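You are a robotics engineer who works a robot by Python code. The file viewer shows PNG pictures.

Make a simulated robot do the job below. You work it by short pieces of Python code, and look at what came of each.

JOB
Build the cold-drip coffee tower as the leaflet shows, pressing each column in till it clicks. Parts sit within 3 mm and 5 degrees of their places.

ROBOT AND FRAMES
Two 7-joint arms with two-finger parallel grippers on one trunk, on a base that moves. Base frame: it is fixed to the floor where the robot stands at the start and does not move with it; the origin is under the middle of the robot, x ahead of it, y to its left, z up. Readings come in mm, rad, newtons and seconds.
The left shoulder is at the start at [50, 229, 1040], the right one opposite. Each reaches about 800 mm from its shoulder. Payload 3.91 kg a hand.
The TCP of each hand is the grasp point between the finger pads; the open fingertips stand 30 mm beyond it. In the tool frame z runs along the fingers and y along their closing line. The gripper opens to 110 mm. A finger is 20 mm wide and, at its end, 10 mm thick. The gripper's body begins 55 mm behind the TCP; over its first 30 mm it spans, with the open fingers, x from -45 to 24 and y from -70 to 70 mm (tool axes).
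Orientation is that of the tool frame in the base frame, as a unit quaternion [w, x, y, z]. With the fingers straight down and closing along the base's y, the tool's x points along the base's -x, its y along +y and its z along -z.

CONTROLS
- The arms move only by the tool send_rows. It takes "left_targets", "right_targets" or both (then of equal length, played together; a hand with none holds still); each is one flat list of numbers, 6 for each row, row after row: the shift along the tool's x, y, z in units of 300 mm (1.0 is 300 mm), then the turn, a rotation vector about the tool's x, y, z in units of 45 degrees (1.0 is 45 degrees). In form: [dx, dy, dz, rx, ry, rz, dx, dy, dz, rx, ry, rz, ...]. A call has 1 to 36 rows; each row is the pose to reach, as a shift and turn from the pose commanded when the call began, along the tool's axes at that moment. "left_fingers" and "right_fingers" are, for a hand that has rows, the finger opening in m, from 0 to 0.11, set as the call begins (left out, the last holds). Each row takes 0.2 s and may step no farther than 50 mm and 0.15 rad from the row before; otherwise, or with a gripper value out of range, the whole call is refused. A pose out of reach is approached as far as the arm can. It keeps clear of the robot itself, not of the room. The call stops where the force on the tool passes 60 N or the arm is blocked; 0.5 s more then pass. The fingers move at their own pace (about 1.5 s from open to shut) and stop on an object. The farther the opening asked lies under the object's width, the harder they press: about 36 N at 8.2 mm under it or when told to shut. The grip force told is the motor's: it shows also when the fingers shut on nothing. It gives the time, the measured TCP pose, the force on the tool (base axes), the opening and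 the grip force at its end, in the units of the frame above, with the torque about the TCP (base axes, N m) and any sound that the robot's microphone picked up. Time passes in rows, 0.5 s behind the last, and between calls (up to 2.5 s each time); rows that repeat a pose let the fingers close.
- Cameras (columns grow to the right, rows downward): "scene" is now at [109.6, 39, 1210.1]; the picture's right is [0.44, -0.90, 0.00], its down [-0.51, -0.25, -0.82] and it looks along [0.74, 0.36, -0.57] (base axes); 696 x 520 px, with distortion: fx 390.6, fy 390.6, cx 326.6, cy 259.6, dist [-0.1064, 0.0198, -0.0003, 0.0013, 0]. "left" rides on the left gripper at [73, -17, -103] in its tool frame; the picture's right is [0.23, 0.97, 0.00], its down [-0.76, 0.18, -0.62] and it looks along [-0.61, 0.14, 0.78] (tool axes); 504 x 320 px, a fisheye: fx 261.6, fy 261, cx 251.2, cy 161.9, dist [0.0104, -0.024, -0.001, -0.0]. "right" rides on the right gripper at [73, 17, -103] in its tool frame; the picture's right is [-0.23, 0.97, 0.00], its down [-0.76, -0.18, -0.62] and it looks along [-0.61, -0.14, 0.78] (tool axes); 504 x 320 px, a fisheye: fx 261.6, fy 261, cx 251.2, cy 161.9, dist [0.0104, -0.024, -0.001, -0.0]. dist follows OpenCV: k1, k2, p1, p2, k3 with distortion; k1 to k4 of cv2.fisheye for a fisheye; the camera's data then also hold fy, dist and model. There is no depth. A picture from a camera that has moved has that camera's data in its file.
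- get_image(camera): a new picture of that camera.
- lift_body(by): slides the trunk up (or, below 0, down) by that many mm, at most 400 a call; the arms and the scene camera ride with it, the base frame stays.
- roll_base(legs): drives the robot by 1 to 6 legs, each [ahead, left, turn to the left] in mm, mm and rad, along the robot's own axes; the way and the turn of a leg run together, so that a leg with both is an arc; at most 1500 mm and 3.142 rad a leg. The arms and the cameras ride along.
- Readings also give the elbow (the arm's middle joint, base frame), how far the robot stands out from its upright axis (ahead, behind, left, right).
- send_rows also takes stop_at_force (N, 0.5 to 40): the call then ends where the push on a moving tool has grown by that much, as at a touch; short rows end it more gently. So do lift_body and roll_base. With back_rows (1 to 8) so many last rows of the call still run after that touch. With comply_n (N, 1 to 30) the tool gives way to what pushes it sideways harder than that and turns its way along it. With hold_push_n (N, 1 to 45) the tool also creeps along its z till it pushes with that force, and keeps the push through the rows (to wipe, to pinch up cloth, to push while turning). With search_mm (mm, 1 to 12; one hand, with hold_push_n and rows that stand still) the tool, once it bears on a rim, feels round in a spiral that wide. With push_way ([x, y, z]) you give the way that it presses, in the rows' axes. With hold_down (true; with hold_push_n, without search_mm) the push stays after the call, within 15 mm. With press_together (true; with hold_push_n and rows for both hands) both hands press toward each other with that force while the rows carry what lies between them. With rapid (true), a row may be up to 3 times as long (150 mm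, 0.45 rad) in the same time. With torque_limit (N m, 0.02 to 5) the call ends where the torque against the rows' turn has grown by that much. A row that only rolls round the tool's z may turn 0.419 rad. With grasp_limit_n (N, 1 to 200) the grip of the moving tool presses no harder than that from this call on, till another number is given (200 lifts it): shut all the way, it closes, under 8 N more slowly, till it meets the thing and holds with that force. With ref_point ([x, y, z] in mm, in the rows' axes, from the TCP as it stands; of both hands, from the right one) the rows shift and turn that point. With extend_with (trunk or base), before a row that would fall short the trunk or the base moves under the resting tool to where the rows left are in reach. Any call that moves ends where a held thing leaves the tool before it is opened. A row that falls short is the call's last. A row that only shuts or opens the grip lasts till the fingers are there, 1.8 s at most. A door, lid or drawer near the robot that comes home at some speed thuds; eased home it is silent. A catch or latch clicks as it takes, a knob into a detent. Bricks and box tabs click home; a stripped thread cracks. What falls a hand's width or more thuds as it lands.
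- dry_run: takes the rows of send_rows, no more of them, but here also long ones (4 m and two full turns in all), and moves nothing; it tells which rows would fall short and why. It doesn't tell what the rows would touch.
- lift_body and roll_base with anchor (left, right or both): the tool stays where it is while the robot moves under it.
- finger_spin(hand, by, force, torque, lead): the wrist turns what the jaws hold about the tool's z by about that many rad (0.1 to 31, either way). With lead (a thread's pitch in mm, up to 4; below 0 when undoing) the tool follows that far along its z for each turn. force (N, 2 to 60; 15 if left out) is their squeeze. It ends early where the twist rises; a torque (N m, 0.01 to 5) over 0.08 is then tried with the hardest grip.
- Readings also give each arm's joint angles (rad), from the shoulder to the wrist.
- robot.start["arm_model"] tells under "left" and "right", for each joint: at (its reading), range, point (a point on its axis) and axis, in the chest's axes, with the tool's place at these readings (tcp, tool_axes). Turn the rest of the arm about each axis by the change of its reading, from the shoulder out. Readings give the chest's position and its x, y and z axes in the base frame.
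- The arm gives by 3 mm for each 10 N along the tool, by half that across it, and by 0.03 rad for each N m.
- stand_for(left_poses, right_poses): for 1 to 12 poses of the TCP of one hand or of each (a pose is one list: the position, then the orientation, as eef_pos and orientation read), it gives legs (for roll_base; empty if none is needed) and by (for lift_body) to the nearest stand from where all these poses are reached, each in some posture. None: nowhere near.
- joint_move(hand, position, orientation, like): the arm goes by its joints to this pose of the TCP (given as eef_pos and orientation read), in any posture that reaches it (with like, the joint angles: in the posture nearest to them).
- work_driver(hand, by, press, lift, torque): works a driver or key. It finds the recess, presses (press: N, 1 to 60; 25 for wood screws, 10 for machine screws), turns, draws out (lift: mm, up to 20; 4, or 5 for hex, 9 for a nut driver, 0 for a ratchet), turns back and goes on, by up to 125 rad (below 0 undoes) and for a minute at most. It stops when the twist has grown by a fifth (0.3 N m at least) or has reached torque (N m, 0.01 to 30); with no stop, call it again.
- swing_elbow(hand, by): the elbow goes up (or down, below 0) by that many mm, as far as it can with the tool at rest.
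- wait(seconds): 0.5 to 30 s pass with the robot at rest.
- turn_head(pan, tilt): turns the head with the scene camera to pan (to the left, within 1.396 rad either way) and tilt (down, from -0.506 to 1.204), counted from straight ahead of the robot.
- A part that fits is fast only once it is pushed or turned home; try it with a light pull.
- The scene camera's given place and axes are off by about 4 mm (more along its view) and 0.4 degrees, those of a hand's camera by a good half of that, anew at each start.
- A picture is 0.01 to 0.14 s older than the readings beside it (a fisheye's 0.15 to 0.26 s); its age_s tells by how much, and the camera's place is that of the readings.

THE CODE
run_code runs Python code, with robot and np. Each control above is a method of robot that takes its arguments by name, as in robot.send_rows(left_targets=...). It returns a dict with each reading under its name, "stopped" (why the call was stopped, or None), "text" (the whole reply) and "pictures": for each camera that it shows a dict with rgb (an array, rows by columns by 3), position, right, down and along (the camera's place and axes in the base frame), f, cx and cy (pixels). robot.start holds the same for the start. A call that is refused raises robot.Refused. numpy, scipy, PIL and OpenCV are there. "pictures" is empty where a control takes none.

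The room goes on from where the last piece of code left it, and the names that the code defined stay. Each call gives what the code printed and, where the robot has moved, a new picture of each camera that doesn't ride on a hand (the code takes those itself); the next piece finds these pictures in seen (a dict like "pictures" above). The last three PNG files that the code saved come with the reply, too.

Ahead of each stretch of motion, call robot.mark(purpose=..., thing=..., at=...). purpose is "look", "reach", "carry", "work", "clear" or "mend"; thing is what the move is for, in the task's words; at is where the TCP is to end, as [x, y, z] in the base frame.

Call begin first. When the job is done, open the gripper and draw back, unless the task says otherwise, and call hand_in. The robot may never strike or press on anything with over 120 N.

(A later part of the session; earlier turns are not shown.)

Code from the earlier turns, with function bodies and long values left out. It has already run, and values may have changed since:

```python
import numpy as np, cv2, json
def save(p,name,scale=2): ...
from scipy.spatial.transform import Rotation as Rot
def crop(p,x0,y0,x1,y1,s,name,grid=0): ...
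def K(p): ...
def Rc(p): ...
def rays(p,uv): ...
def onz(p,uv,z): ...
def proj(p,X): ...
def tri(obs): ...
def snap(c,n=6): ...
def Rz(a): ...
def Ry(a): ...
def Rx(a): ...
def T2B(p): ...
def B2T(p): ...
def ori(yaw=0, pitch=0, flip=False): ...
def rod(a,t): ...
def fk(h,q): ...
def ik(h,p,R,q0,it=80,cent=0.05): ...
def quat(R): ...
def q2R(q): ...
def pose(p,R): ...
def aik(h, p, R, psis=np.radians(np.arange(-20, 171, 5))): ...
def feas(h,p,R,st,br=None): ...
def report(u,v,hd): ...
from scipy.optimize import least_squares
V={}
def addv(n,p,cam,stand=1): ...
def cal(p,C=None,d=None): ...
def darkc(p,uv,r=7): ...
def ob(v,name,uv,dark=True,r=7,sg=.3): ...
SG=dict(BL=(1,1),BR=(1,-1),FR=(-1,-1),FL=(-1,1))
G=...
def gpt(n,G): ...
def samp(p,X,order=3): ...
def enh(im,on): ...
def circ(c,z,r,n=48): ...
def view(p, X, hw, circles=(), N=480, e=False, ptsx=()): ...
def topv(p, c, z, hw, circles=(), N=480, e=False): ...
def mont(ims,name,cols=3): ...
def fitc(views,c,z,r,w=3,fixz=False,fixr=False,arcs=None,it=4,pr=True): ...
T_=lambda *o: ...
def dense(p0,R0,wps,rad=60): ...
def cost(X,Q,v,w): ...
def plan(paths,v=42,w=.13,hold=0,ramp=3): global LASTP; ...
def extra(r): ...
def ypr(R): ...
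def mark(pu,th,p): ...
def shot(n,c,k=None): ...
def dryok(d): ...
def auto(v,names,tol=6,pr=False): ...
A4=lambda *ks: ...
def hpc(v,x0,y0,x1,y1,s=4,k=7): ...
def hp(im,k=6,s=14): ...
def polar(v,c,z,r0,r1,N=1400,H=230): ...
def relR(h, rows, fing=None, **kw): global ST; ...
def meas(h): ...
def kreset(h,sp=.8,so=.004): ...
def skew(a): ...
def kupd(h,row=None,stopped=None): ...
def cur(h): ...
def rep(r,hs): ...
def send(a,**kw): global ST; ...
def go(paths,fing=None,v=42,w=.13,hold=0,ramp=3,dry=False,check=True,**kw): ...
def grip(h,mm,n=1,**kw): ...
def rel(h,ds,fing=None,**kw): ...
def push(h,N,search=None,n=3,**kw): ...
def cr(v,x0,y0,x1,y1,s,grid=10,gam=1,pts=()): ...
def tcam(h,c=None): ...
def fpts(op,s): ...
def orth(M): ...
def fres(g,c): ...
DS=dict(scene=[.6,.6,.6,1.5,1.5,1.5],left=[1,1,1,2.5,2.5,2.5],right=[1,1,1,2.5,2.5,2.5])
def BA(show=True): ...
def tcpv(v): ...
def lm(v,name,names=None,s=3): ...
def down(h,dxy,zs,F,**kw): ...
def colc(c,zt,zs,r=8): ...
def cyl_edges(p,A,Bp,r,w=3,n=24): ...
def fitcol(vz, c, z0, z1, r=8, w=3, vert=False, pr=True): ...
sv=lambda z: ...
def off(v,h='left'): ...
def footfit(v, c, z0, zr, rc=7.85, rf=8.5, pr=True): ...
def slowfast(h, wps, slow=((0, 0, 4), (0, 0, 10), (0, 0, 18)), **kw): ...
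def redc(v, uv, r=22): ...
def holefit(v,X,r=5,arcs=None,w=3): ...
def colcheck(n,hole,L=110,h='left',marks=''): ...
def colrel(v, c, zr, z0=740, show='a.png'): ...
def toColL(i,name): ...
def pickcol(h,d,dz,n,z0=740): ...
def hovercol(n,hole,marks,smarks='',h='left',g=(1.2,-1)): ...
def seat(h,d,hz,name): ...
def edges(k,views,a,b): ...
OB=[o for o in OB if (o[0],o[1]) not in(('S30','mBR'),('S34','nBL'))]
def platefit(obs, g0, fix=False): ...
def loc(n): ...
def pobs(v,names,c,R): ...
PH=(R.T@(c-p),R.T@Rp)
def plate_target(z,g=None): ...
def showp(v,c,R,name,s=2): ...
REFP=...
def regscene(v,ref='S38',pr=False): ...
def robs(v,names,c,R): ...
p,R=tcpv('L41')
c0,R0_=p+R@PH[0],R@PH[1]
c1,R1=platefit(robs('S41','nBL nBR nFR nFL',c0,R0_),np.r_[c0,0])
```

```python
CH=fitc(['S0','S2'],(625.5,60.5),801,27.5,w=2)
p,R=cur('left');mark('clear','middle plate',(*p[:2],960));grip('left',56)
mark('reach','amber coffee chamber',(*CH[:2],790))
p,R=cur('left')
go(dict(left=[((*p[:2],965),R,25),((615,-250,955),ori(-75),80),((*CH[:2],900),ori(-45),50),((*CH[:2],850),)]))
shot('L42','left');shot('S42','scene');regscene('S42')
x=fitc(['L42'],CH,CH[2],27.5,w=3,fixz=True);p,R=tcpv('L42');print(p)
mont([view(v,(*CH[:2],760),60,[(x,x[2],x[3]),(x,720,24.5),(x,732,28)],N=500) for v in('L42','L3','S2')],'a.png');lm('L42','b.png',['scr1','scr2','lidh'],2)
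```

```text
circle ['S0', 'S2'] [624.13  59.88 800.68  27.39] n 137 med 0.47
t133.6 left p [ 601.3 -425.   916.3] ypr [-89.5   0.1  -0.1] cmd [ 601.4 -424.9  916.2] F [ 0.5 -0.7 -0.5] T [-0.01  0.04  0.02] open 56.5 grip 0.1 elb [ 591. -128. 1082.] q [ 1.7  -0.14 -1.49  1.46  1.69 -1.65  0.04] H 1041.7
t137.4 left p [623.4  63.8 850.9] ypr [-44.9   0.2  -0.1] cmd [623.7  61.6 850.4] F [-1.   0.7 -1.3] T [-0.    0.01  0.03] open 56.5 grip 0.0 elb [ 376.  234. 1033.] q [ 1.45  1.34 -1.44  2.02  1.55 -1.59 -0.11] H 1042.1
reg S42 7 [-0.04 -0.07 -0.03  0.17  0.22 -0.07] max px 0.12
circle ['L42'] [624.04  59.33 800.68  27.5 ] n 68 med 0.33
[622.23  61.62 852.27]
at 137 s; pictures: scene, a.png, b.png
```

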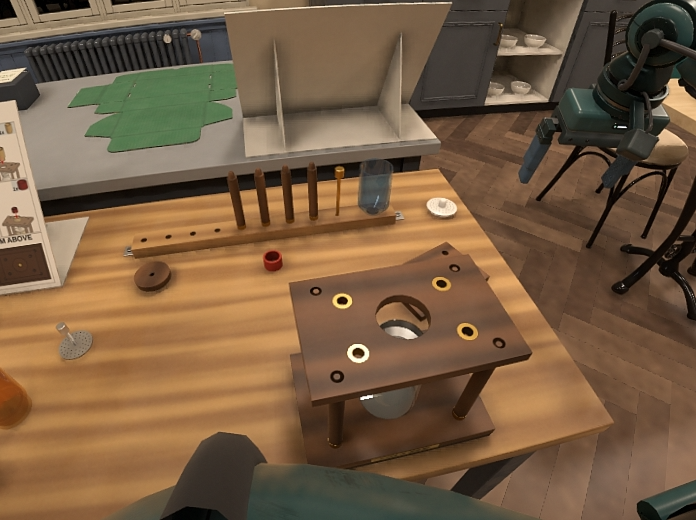

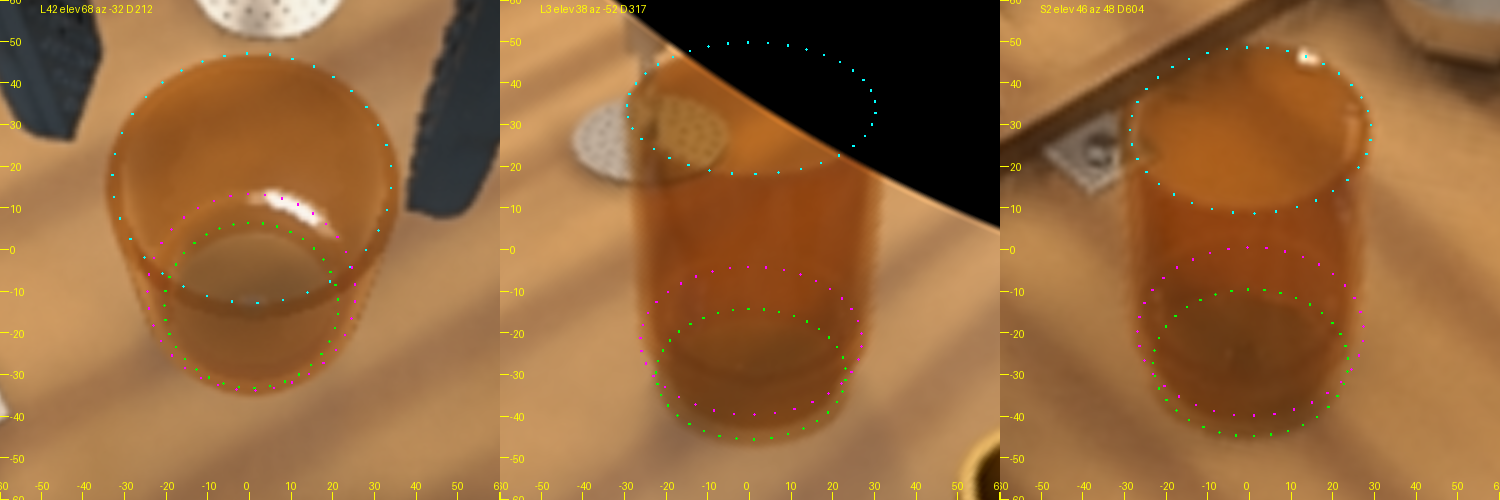

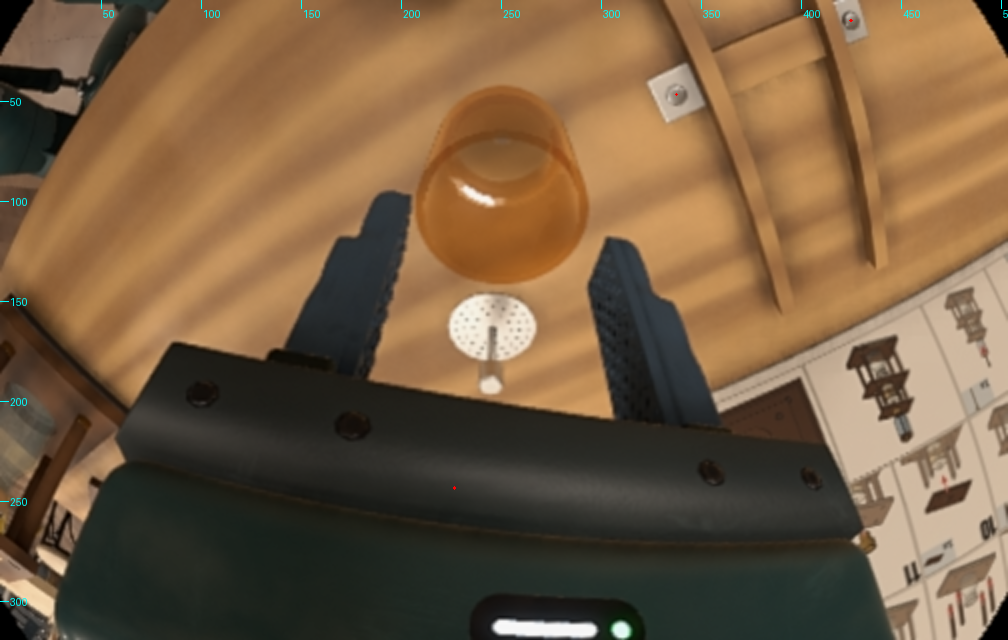

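```python
ob('L42','scr1',(337.7,47),False);ob('L42','scr2',(425,10),False)
cM,RM=platefit(robs('S42','nBL nBR nFR nFL',c1,R1),np.r_[c1[:2],896,.005],True)
G['M']=np.r_[cM,Rot.from_matrix(RM).as_rotvec()[2]]
def rings(v,names,pr=False):
    for n in names.split():
        X=gpt(n,G);x=fitc([v],X,X[2],9.6,w=3.2,fixz=True,fixr=True,pr=pr);OB.append((v,n,proj(V[v],x[:3])[0],.3))
rings('S42','NBL NBR NFR NFL');BA(False);print(G['M'])
p,R=tcpv('L42');x=fitc(['L42'],CH,798,29.3,w=2,fixz=True,arcs=[(-130,130)])
d=np.r_[x[:2]-p[:2],788-p[2]];print(d)
rel('left',[(0,0,-2),(0,0,-7),d*[.5,.5,.22],d*[.8,.8,.45],d*[.8,.8,.7],d*[.8,.8,.9],d*[.8,.8,1]],fing=82)
grip('left',0,grasp_limit_n=28)
shot('L43','left');p,R=tcpv('L43');print(p,ypr(R))
mont([view('L43',(*p[:2],765),60,[(p,798,29.5),(p,720,25),(p,732,29.5)],N=700),hp(view('L43',(*p[:2],765),60,N=700))],'a.png')
```

```text
plate [ 555.71 -426.09  896.23] [-0.   -0.    0.61] max px 0.1902871446973791
[ 555.34 -425.87  896.62    0.01]
circle ['L42'] [623.41  59.58 798.    29.51] n 52 med 0.14
[  1.27  -2.14 -64.22]
t139.1 left p [624.   57.9 784.2] ypr [-44.9   0.1  -0.1] cmd [624.5  59.2 785.5] F [ 0.1 -1.   0.1] T [-0.01  0.04 -0.03] open 82.4 grip 0.1 elb [ 383.  230. 1022.] q [ 1.38  1.31 -1.57  2.    1.45 -1.42 -0.1 ] H 1041.8
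t140.5 left p [624.2  57.9 784.1] ypr [-44.9   0.1  -0.1] cmd [624.5  59.2 785.5] F [ 0.7 -1.  -0.6] T [-0.01 -0.    0.02] open 57.7 grip 25.1 elb [ 383.  230. 1022.] q [ 1.37  1.31 -1.57  2.    1.45 -1.42 -0.1 ] H 1041.8
[624.44  57.59 784.22] [-44.98   0.1   -0.05]
at 141 s; pictures: scene, a.png
```

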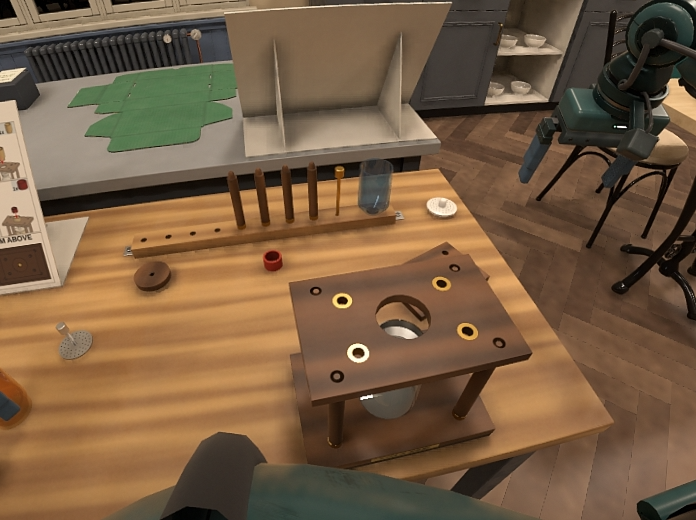

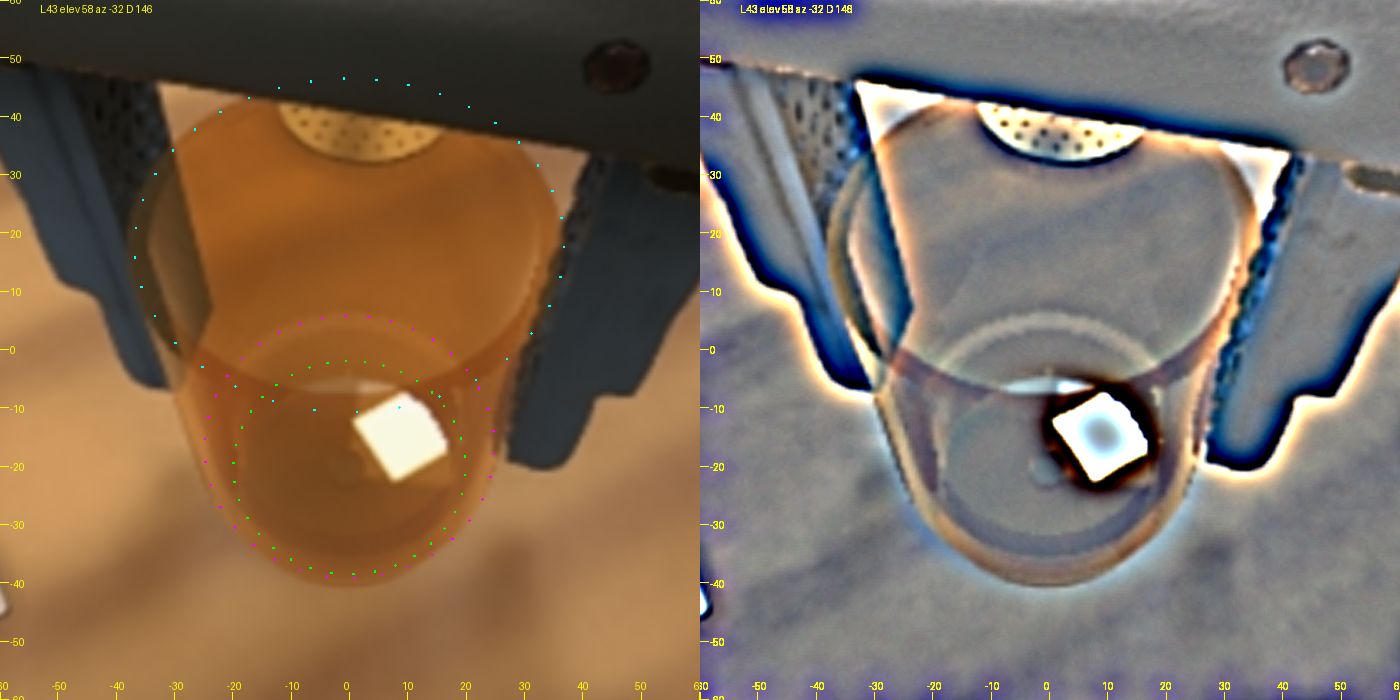

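```python
for z in(796,798,800):
    x=fitc(['L43'],p[:2]+[-1,1],z,26.6,w=1.3,fixz=True,arcs=[(-180,-60),(60,180)]);print(R.T@(x[:3]-p))
CHO=np.array([1.8,0,0]);M=G['M'][:2].copy();t=M-(ori(-45)@CHO)[:2]
mark('carry','amber coffee chamber',(*t,948))
p,R=cur('left')
go(dict(left=[((*p[:2],900),ori(-45),70),((610,-150,995),ori(-45),80),((*t,995),ori(-45),22),((*t,968),)]),v=38)
shot('L44','left');shot('S44','scene');regscene('S44');lm('L44','a.png',A4('N','t')+['lidh'],2)
p,R=tcpv('L44');c=p+R@CHO
mont([view(v,(*M,905),45,[(M,896.3,25.7),(c,p[2]-64,25)],N=600) for v in('L44','S44')],'b.png')
```

```text
circle ['L43'] [621.99  58.83 796.    26.77] n 40 med 0.41
[  2.58  -0.86 -11.78]
circle ['L43'] [624.65  58.38 798.    26.75] n 46 med 0.14
[  0.38   0.69 -13.78]
circle ['L43'] [623.18  59.29 800.    26.15] n 46 med 0.14
[  2.06   0.3  -15.78]
t145.0 left p [ 557.  -428.3  967.7] ypr [-44.9   0.1  -0.1] cmd [ 556.8 -427.4  967.9] F [ 0.7  0.7 -0.6] T [ 0.03  0.01 -0.03] open 57.7 grip 25.1 elb [ 574. -132. 1138.] q [ 1.9  -0.15 -1.49  1.54  1.89 -1.61  0.92] H 1041.6
reg S44 5 [-0.1  -0.01  0.    0.2   0.38 -0.15] max px 0.12
at 145 s; pictures: scene, a.png, b.png
```

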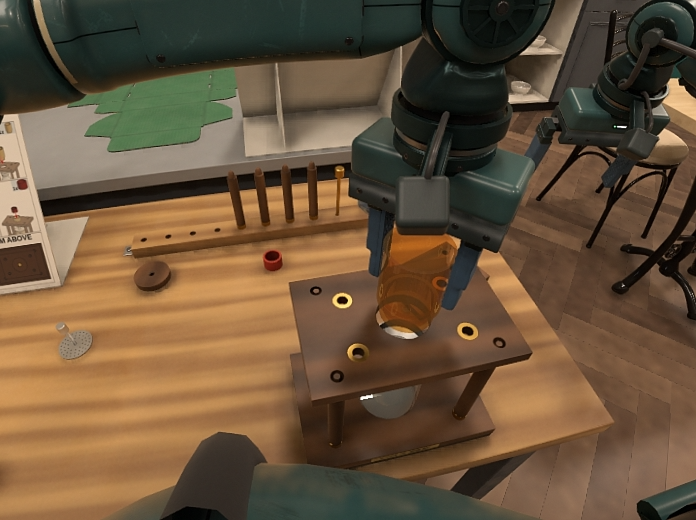

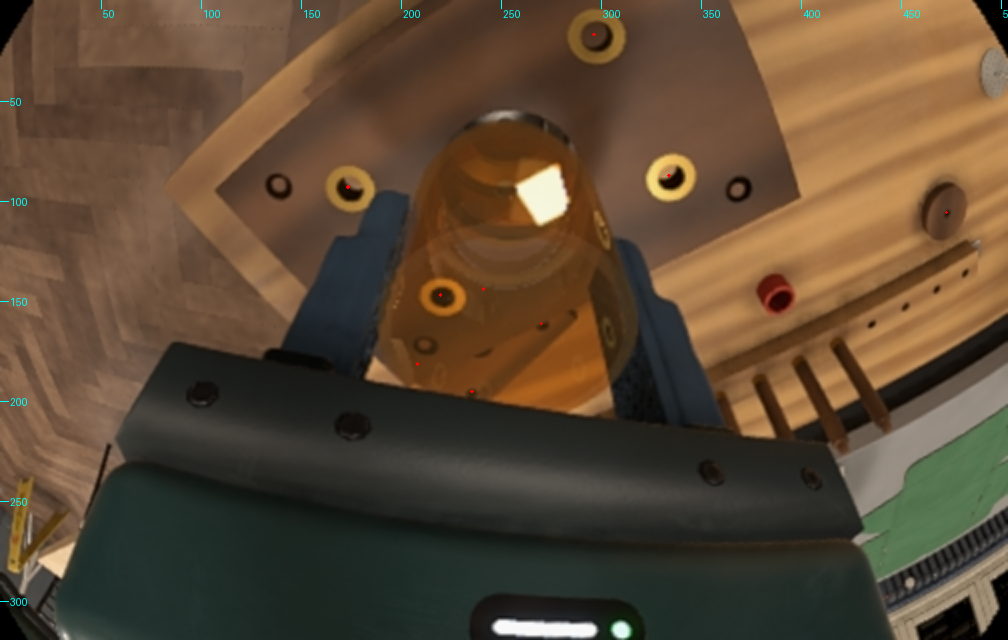

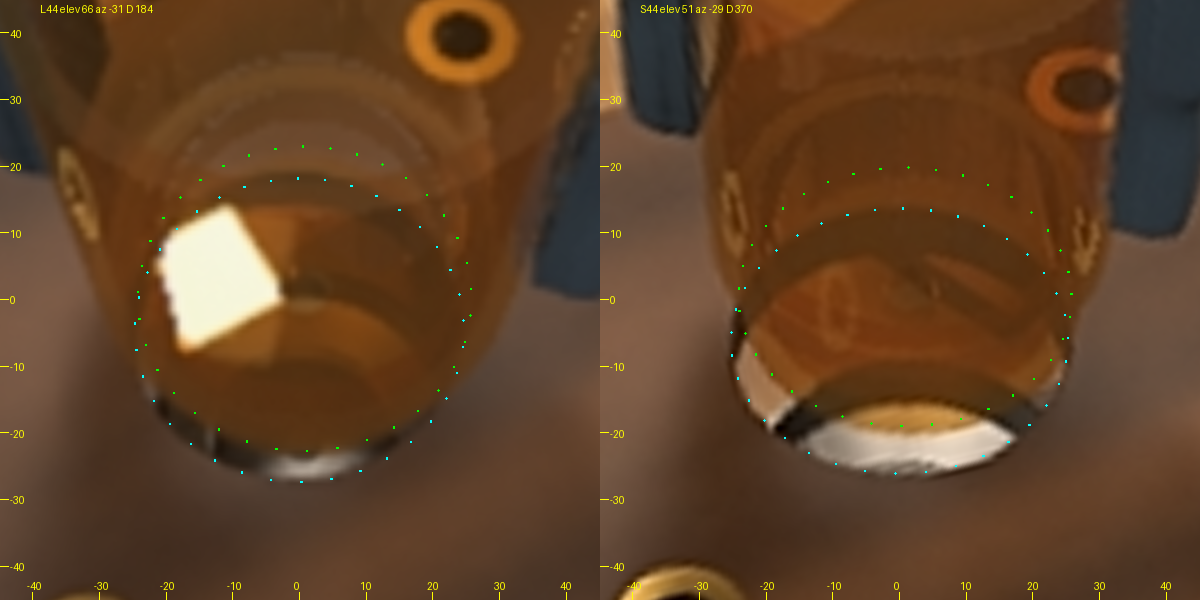

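```python
rings('L44','NBL NBR NFR NFL');auto('L44','lidh');BA(False);print(G['M'],G['b'],V['L44']['d']);regscene('S44')
p,R=tcpv('L44');c=p+R@(CHO+[0,0,64]);M=G['M'][:2].copy();print(p,ypr(R),c)
h1=fitc(['L44'],M,G['M'][2],25.7,w=1.5,fixz=True,arcs=[(-180,-120),(120,180),(-50,50)]);h2=fitc(['S44'],M,G['M'][2],25.7,w=1.5,fixz=True);fitc(['S42'],M,G['M'][2],25.7,w=1.5,fixz=True)
x=fitc(['S44'],c,c[2],25,w=1.5,fixz=True,fixr=True,arcs=[(-180,-100),(100,180)]);x=fitc(['S44'],c,c[2],25,w=1.5,fixz=True,arcs=[(-180,-100),(100,180)])
x=footfit('S44',c,0,(c[2]+22,c[2]+36),rc=29.3)
mont([hp(view(v,(*M,905),40,[(c,c[2],25)],N=700),3) for v in('L44','S44')],'b.png')
```

```text
[ 555.68 -425.75  896.82    0.01] [ 555.46 -426.25  744.21    0.  ] [-0.47 -0.54  0.1   0.88 -0.87 -0.58]
reg S44 5 [-0.1  -0.01  0.    0.2   0.38 -0.15] max px 0.12
[ 556.63 -428.75  968.9 ] [-44.86   0.24   0.01] [ 555.56 -427.67  904.89]
circle ['L44'] [ 555.65 -425.68  896.82   25.92] n 43 med 0.13
circle ['S44'] [ 555.24 -425.93  896.82   25.9 ] n 65 med 0.22
circle ['S42'] [ 555.42 -425.72  896.82   25.8 ] n 71 med 0.17
circle ['S44'] [ 554.75 -427.21  904.89   25.  ] n 30 med 0.23
circle ['S44'] [ 555.1  -427.47  904.89   25.4 ] n 31 med 0.19
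foot [ 555.77 -427.28] r 28.53 med 0.12
at 145 s; pictures: b.png
```

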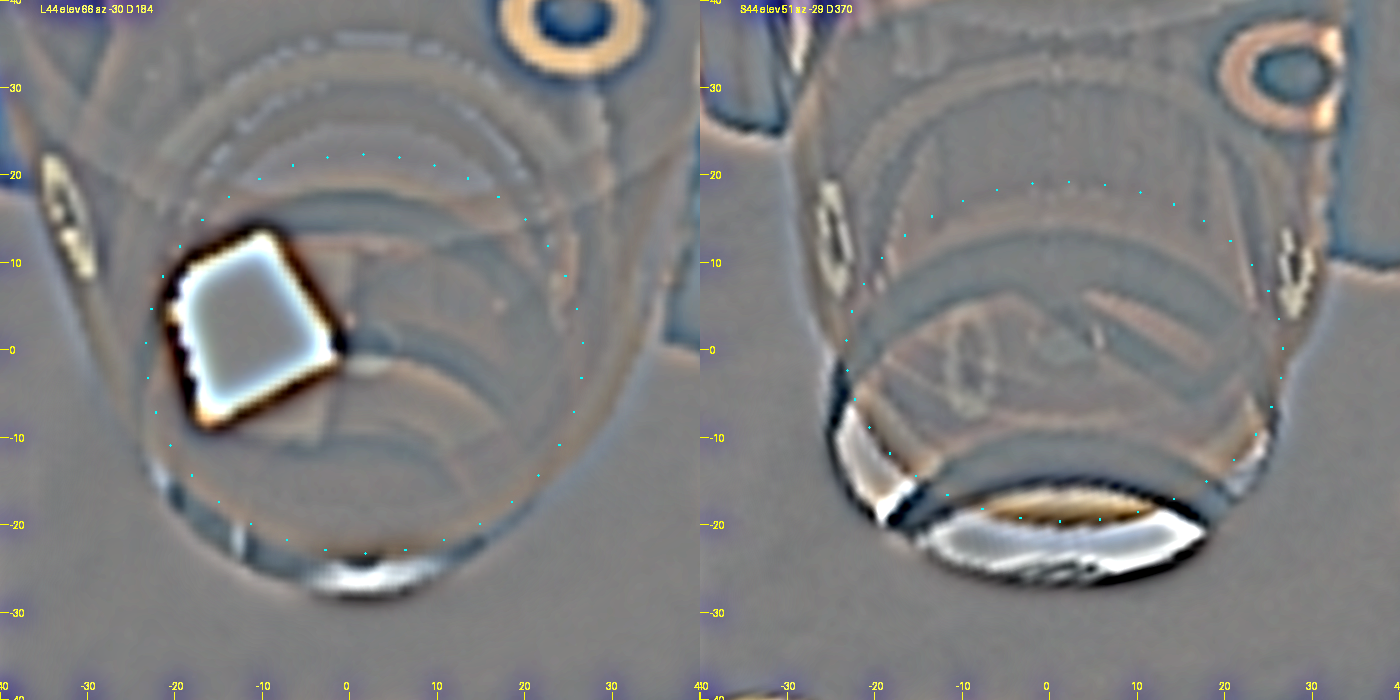

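```python
down('left',(.6,.9),[1.5,4]+list(np.arange(5.5,30,1.6)),5)
shot('L45','left');shot('S45','scene');regscene('S45');rings('L45','NBL NFL NBR');auto('L45','lidh');BA(False)
p,R=tcpv('L45');c=p+R@(CHO+[0,0,64]);print(p,ypr(R),c,c-G['M'][:3])
mont([view(v,(*M,905),40,[(M,896.8,25.9),(c,c[2],25)],N=500) for v in('L45','S45')],'b.png')
```

```text
t149.3 left p [ 556.5 -427.2  942.5] ypr [-44.9   0.1  -0.1] cmd [ 556.5 -427.2  942.5] F [ 0.4 -0.9  0.6] T [ 0.01 -0.08 -0.02] open 57.7 grip 24.5 elb [ 581. -126. 1128.] q [ 1.85 -0.15 -1.53  1.57  1.85 -1.57  0.93] H 1041.6
   ! ["stopped in row 18 (left hand): the force on the tool changed by as much as was asked; the commanded pose now lies on the row's line, as far along as the tool got"]
reg S45 5 [0.04 0.07 0.01 0.18 0.28 0.08] max px 0.10
[ 556.67 -427.5   941.8 ] [-44.84   0.12  -0.06] [ 555.45 -426.37  877.8 ] [ -0.08  -0.57 -18.93]
at 149 s; pictures: scene, b.png
```

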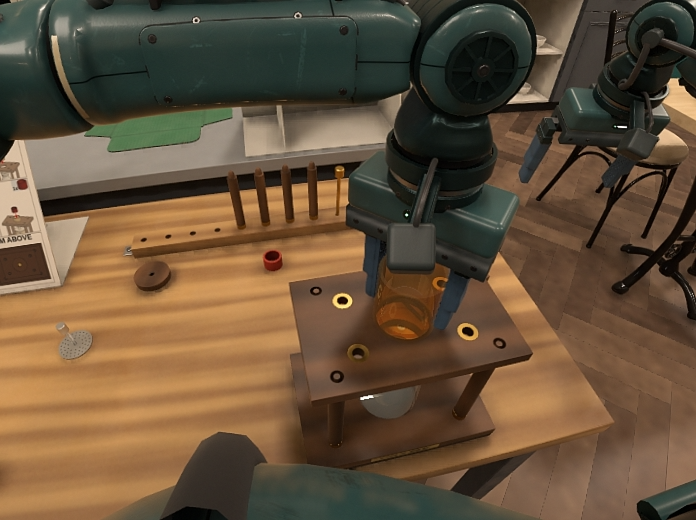

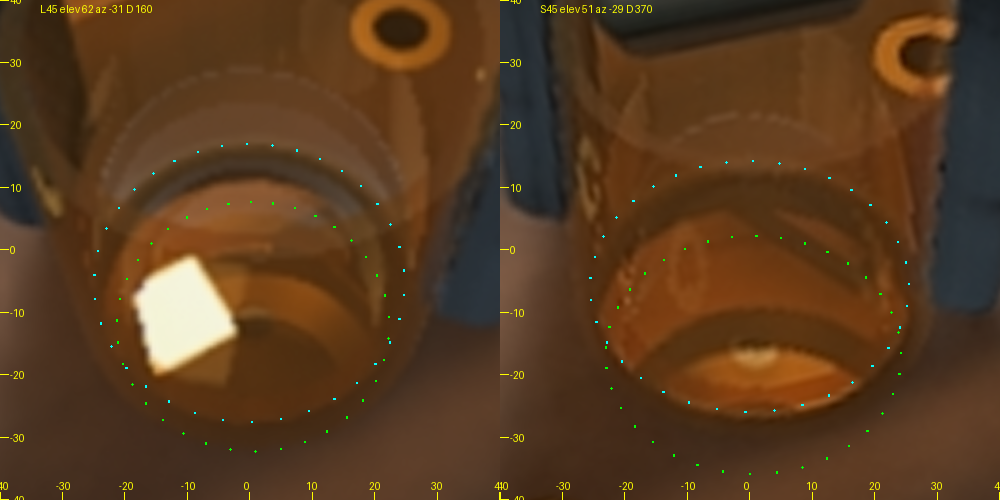

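```python
kn=T_('L15',(88.5,159.5),'L42',(245,191.5),'S5',(60,325.5),'S2',(320,275),'S0',(245,272));print(kn)
FI=fitc(['L15','L42','S5','S2'],kn[0],722,24,w=3);FK=fitc(['L15','L42','S5','S2'],kn[0],kn[0][2],6,w=2)
WH=fitc(['S5','L39','R3'],onz(V['S5'],(442,206),726)[0],726,29,w=4)
mont([view(v,(*FI[:2],745),40,[(FI,FI[2],FI[3]),(FK,FK[2],FK[3]),(FK,FK[2]-14,FK[3])]) for v in('L15','L42','S5')]+[view(v,(*WH[:2],730),40,[(WH,WH[2],WH[3]),(WH,WH[2]+14,7)]) for v in('R3','L39','S5')],'a.png')
```

```text
(array([716.7 ,  -5.73, 767.24]), [array([0.3, 0. ]), array([-0.6,  0.4]), array([-0.4, -0.8]), array([-0.1,  0.4]), array([-0.1,  0.5])])
circle ['L15', 'L42', 'S5', 'S2'] [716.63  -5.13 722.5   25.02] n 280 med 0.32
circle ['L15', 'L42', 'S5', 'S2'] [716.54  -5.5  768.15   6.03] n 283 med 0.41
circle ['S5', 'L39', 'R3'] [ 909.8  -652.25  727.89   29.75] n 211 med 0.46
at 149 s; pictures: a.png
```

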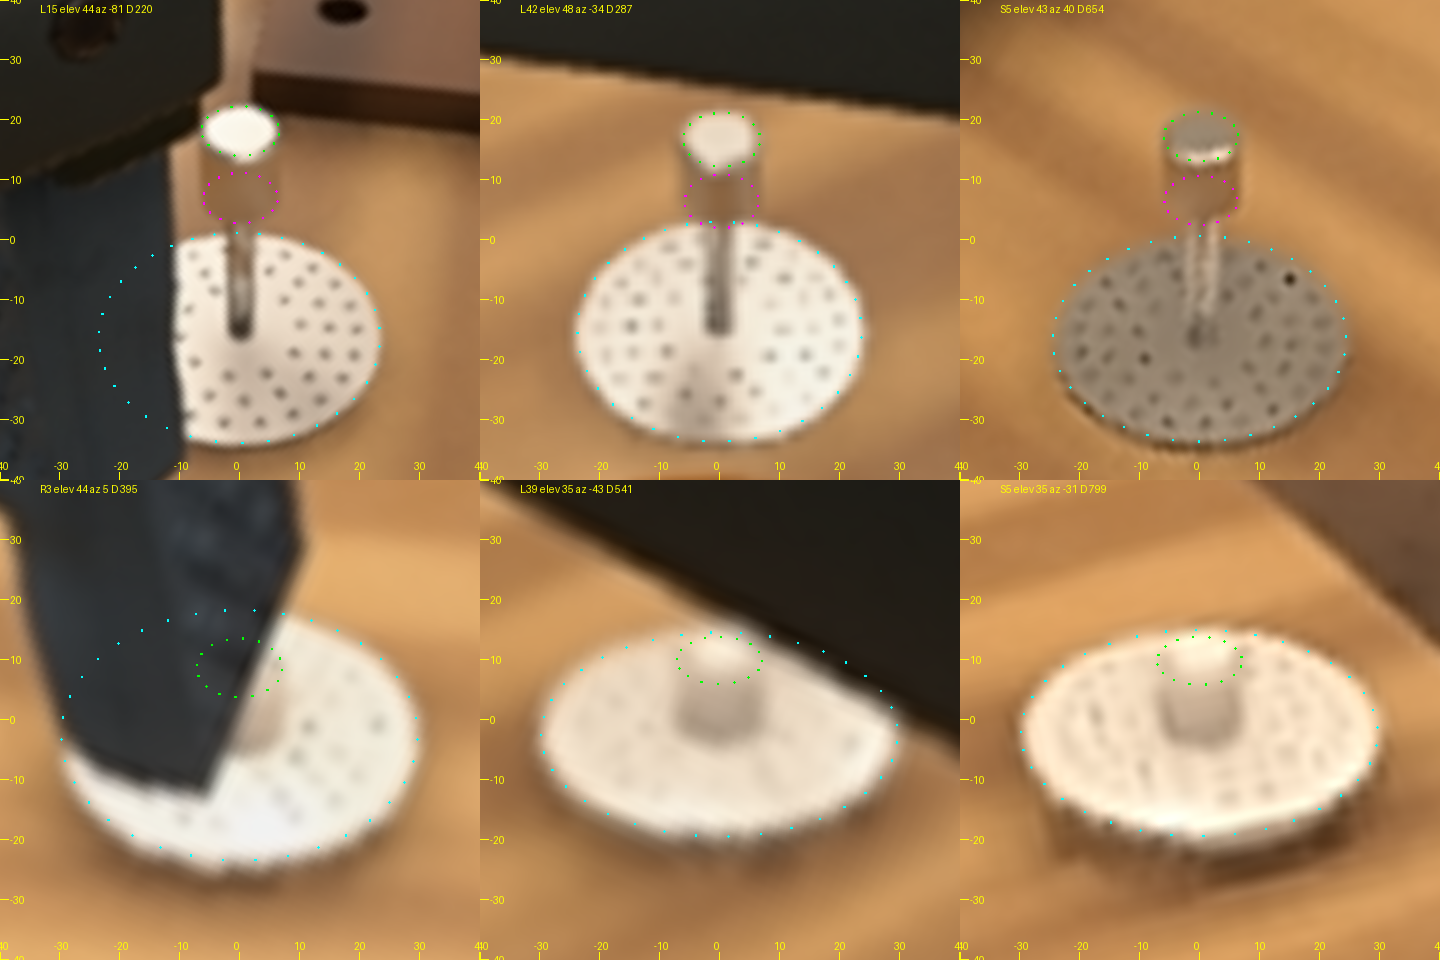

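```python
tc=tcam('left')
for uv in[(160,89.8),(146,88.5),(129,108.5),(117,110),(103,131),(86,148)]:
    dd=rays(tc,uv)[0];print(uv,tc['position']+dd*(9.5-tc['position'][0])/dd[0])
p,R=cur('left');mark('clear','amber coffee chamber',(*p[:2],1005));grip('left',72)
mark('reach','steel filter',(*FK[:2],785))
go(dict(left=[((*p[:2],1015),R,22),((630,-250,1000),ori(-45),80),((*FK[:2],900),ori(-45),60),((*FK[:2],812),)]))
shot('L46','left');shot('S46','scene');regscene('S46')
x=fitc(['L46'],FI,722.3,24.8,w=5,fixz=True);k=fitc(['L46'],x,768,6,w=2.5,fixz=True);p,R=tcpv('L46');print(p)
ch=fitc(['S46'],M,956,29.3,w=2,fixz=True)
mont([view('L46',(*FI[:2],745),40,[(x,x[2],x[3]),(k,k[2],k[3])]),view('S46',(*M,930),50,[(M,956,29.3),(M,897,29.3)])],'a.png')
```

```text
(160, 89.8) [  9.5  -56.01  29.65]
(146, 88.5) [  9.5  -64.29  28.59]
(129, 108.5) [  9.5  -64.54   3.67]
(117, 110) [  9.5  -69.87   0.53]
(103, 131) [  9.5  -68.39 -18.2 ]
(86, 148) [  9.5  -70.16 -31.21]
t149.9 left p [ 556.6 -427.1  942.4] ypr [-44.9   0.1  -0.1] cmd [ 556.5 -427.2  942.5] F [ 0.3 -0.2  0.3] T [ 0.03  0.02 -0.05] open 71.6 grip 0.0 elb [ 581. -126. 1128.] q [ 1.85 -0.15 -1.53  1.57  1.85 -1.57  0.93] H 1041.6
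t153.9 left p [719.   -7.3 811. ] ypr [-44.9   0.1  -0.1] cmd [717.7  -6.4 811.5] F [ 0.4  0.2 -0.4] T [-0.02 -0.03 -0.03] open 71.6 grip 0.0 elb [ 483.  178. 1028.] q [ 1.5   0.95 -1.61  1.69  1.52 -1.49 -0.05] H 1041.9
reg S46 6 [-0.08 -0.14  0.05 -0.    0.36 -0.01] max px 0.11
circle ['L46'] [716.51  -4.85 722.3   25.15] n 72 med 0.13
circle ['L46'] [717.07  -4.97 768.     5.59] n 72 med 0.09
[717.84  -6.79 811.32]
circle ['S46'] [ 556.36 -427.1   956.     29.19] n 70 med 0.15
at 154 s; pictures: scene, a.png
```

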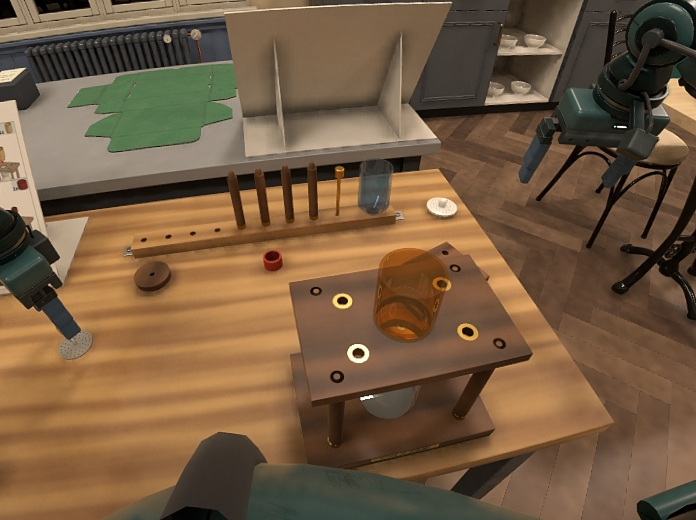

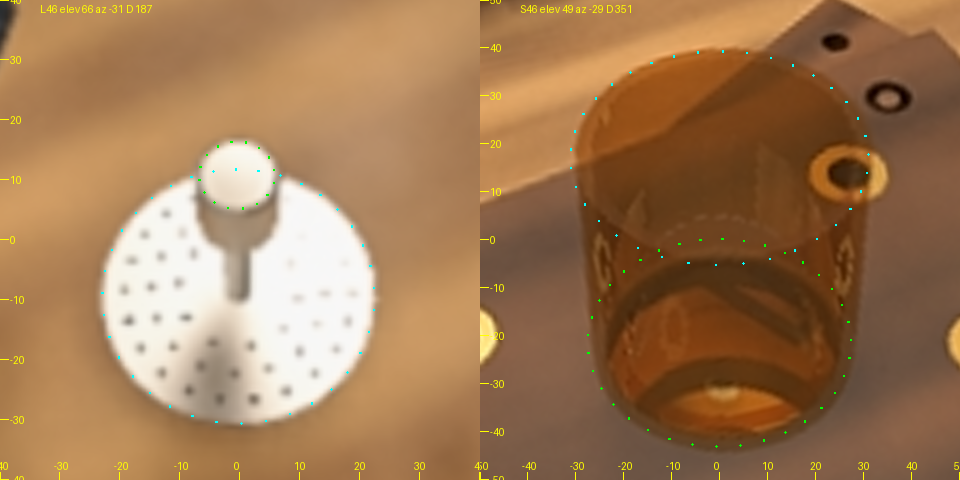

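```python
d=np.array([-.8,1.6,-26.3])
rel('left',[d*[.4,.4,.15],d*[1,1,.45],d*[1,1,.8],d],fing=28)
grip('left',0,grasp_limit_n=28)
shot('L47','left');p,R=tcpv('L47');x=fitc(['L47'],p,722.3,25,w=3,fixz=True,arcs=[(-180,-60),(60,180)]);FO_=R.T@(np.r_[x[:2],720.3]-p);print(p,FO_)
C=np.array([555.6,-426.5]);t=C-(ori(-45)@FO_)[:2]
mark('carry','steel filter',(*t,965))
p,R=cur('left')
go(dict(left=[((*p[:2],920),ori(-45),70),((640,-210,1055),ori(-45),80),((*t,1055),ori(-45),20),((*t,1031),)]),v=38)
shot('L48','left');shot('S48','scene');regscene('S48');lm('L48','a.png',A4('N','t')+['lidh'],2)
p,R=tcpv('L48');c=p+R@FO_
mont([view(v,(*M,965),42,[(C,957,26.7),(c,c[2]+2,25)],N=600) for v in('L48','S48')],'b.png')
```

```text
t155.2 left p [717.2  -4.6 784.6] ypr [-44.9   0.   -0.1] cmd [717.   -4.7 785. ] F [ 0.4 -0.6 -0.5] T [-0.01 -0.02  0.01] open 33.1 grip 0.1 elb [ 483.  180. 1016.] q [ 1.45  0.95 -1.62  1.68  1.49 -1.43 -0.06] H 1041.9
t156.2 left p [717.4  -4.5 784.5] ypr [-44.9  -0.    0. ] cmd [717.   -4.7 785. ] F [-0.7 -0.4 -0.1] T [-0.04  0.02 -0.02] open 11.5 grip 28.3 elb [ 483.  180. 1016.] q [ 1.45  0.95 -1.62  1.68  1.49 -1.43 -0.06] H 1041.9
circle ['L47'] [716.87  -4.19 722.3   25.31] n 48 med 0.15
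[716.44  -3.67 784.83] [-0.53  0.01 64.53]
t160.6 left p [ 552.8 -426.  1031. ] ypr [-44.9   0.   -0.1] cmd [ 554.5 -426.1 1031. ] F [ 0.1 -0.2 -0.4] T [-0.01 -0.02  0.01] open 11.5 grip 28.1 elb [ 559. -129. 1187.] q [ 2.06 -0.15 -1.46  1.46  2.05 -1.66  0.86] H 1041.7
reg S48 5 [ 0.03  0.04  0.04  0.26  0.25 -0.11] max px 0.11
at 161 s; pictures: scene, a.png, b.png
```

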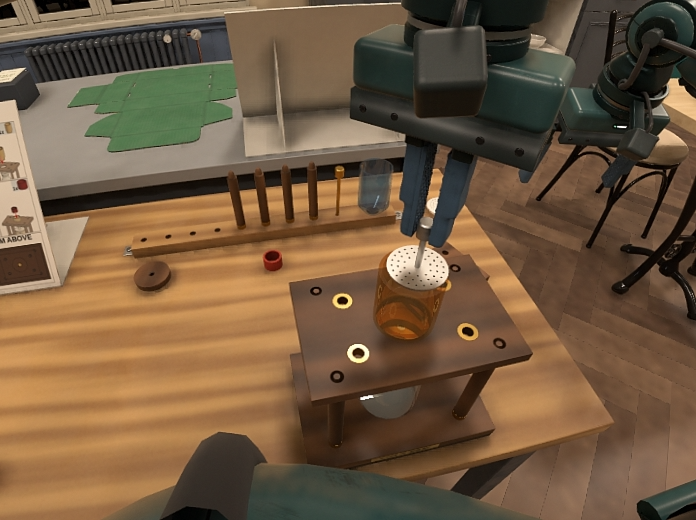

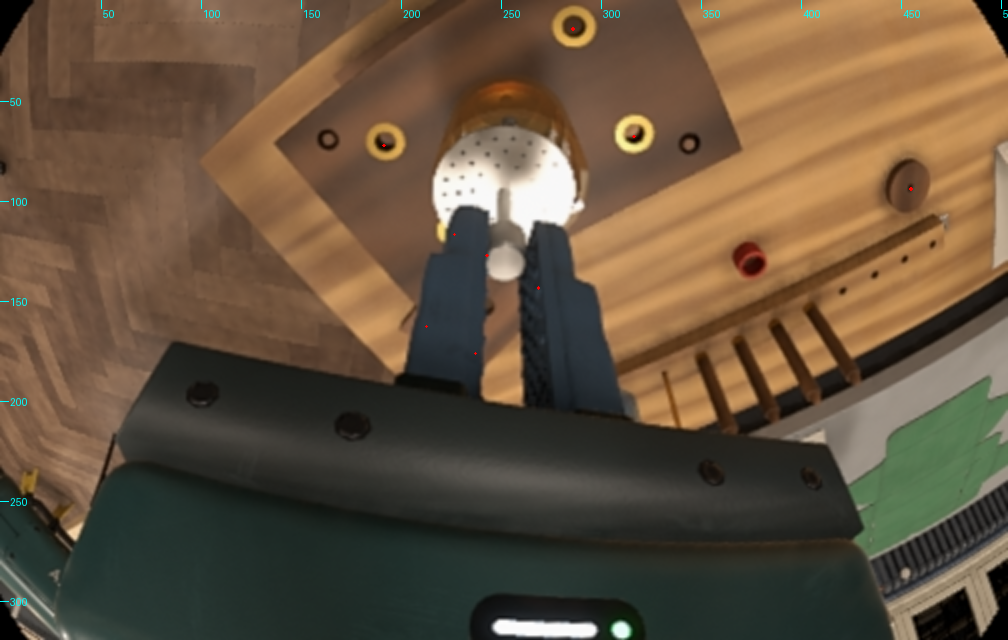

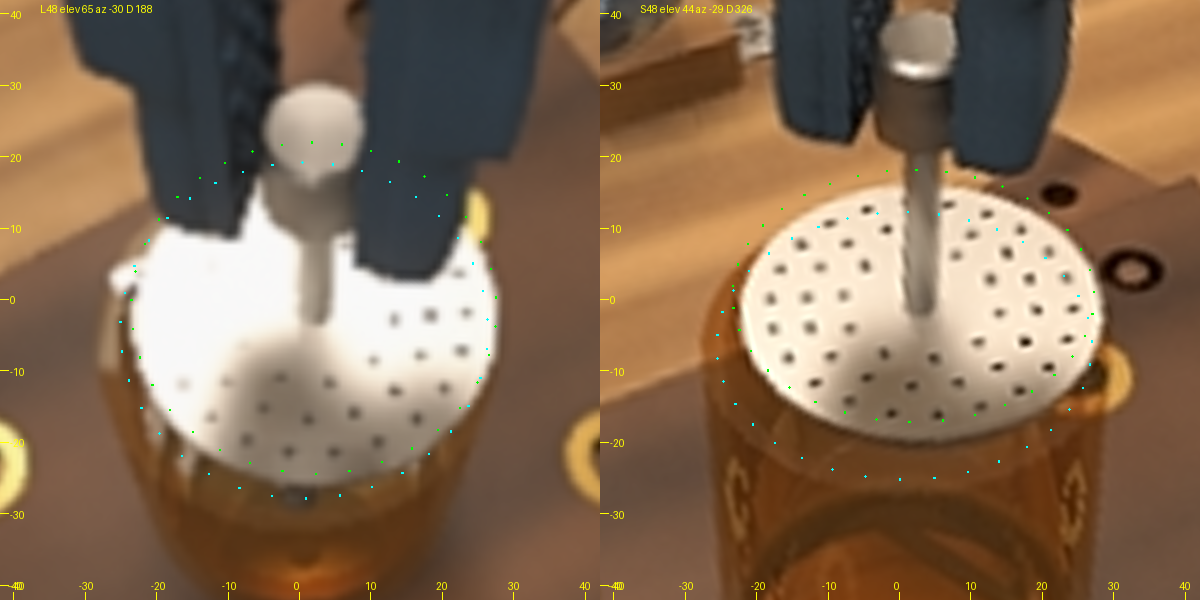

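```python
rings('L48','NBL NFL NFR');auto('L48','lidh');BA(False);regscene('S48');regscene('S46');p,R=tcpv('L48');c=p+R@FO_;print(p,ypr(R),c,G['M'])
x=fitc(['L48','S48'],c+[-1.5,1,0],c[2]+1,25,w=2,arcs=[(-180,-75),(75,180)]);k=fitc(['L48','S48'],p,c[2]+47,5.7,w=2)
x2=fitc(['S48'],x,x[2],25,w=1.5,fixz=True)
ch=fitc(['L48','S48'],C,957,29.3,w=1.5,arcs=[(-180,-120),(120,180)],fixr=True);ch=fitc(['S46'],C,957,29.3,w=1.5,fixz=True)
mont([cr(v,205,50,305,150,6) for v in('L47','L48')],'a.png')
```

```text
reg S48 5 [ 0.03  0.04  0.04  0.26  0.25 -0.11] max px 0.11
reg S46 6 [ 0.04 -0.06  0.1   0.09  0.27 -0.  ] max px 0.12
[ 553.32 -426.82 1032.3 ] [-44.78   0.19  -0.07] [ 553.8  -427.4   967.78] [ 555.54 -425.51  896.51    0.01]
circle ['L48', 'S48'] [ 554.38 -428.14  964.09   25.54] n 83 med 0.17
circle ['L48', 'S48'] [ 553.26 -426.6  1014.42    5.45] n 126 med 0.29
circle ['S48'] [ 554.04 -428.26  964.09   25.35] n 72 med 0.08
circle ['L48', 'S48'] [ 554.77 -425.87  958.29   29.3 ] n 47 med 0.31
circle ['S46'] [ 555.38 -426.6   957.     29.05] n 70 med 0.15
at 161 s; pictures: a.png
```

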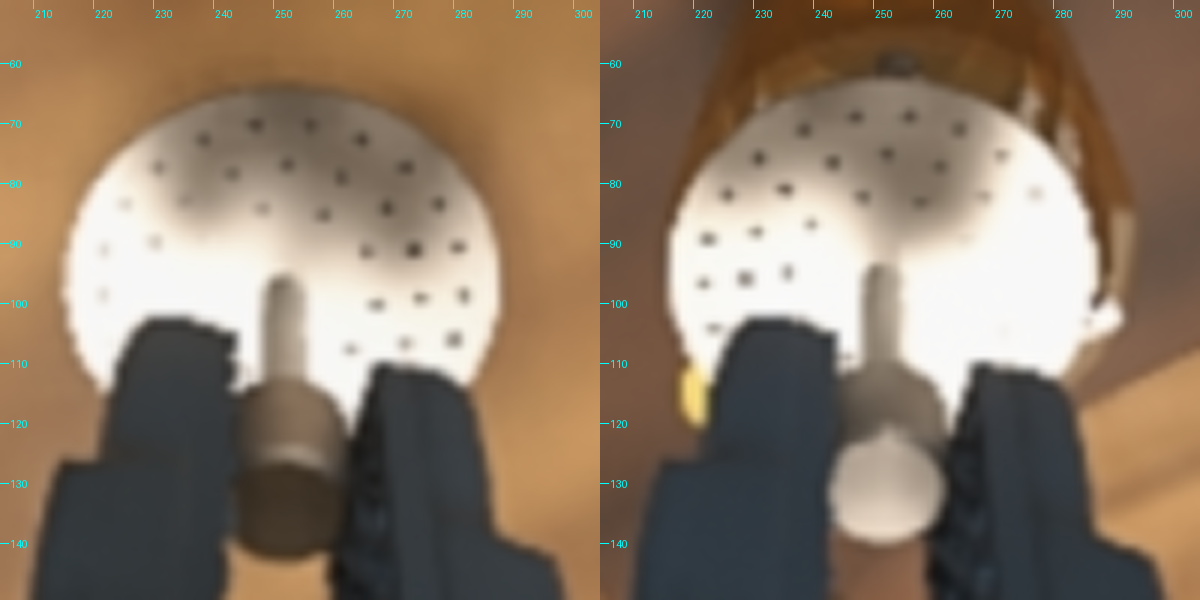

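```python
down('left',(.7,1.4),[.7,2,3.5,5,7,9,12,16,21,26,31,36,41,46,50,53]+list(np.arange(55,72,1.6)),4)
shot('L49','left');shot('S49','scene');regscene('S49');rings('L49','NBL NFL NFR');BA(False);p,R=tcpv('L49');print(p)
mont([cr('L49',185,40,325,180,4),view('S49',(*M,925),50,[(C,957,29.3),(C,p[2]-66,25)],N=560)],'a.png')
```

```text
t165.9 left p [ 554.7 -423.2  967.9] ypr [-44.9   0.   -0.1] cmd [ 554.7 -423.2  967.9] F [-0.7 -0.3 -0.6] T [ 0.01 -0.01 -0.02] open 11.5 grip 28.3 elb [ 570. -125. 1158.] q [ 1.97 -0.13 -1.55  1.56  1.97 -1.53  0.9 ] H 1041.7
   ! ["stopped in row 24 (left hand): the force on the tool changed by as much as was asked; the commanded pose now lies on the row's line, as far along as the tool got"]
reg S49 5 [-0.2   0.05  0.    0.24  0.48 -0.08] max px 0.12
[ 554.89 -423.87  968.14]
at 166 s; pictures: scene, a.png
```

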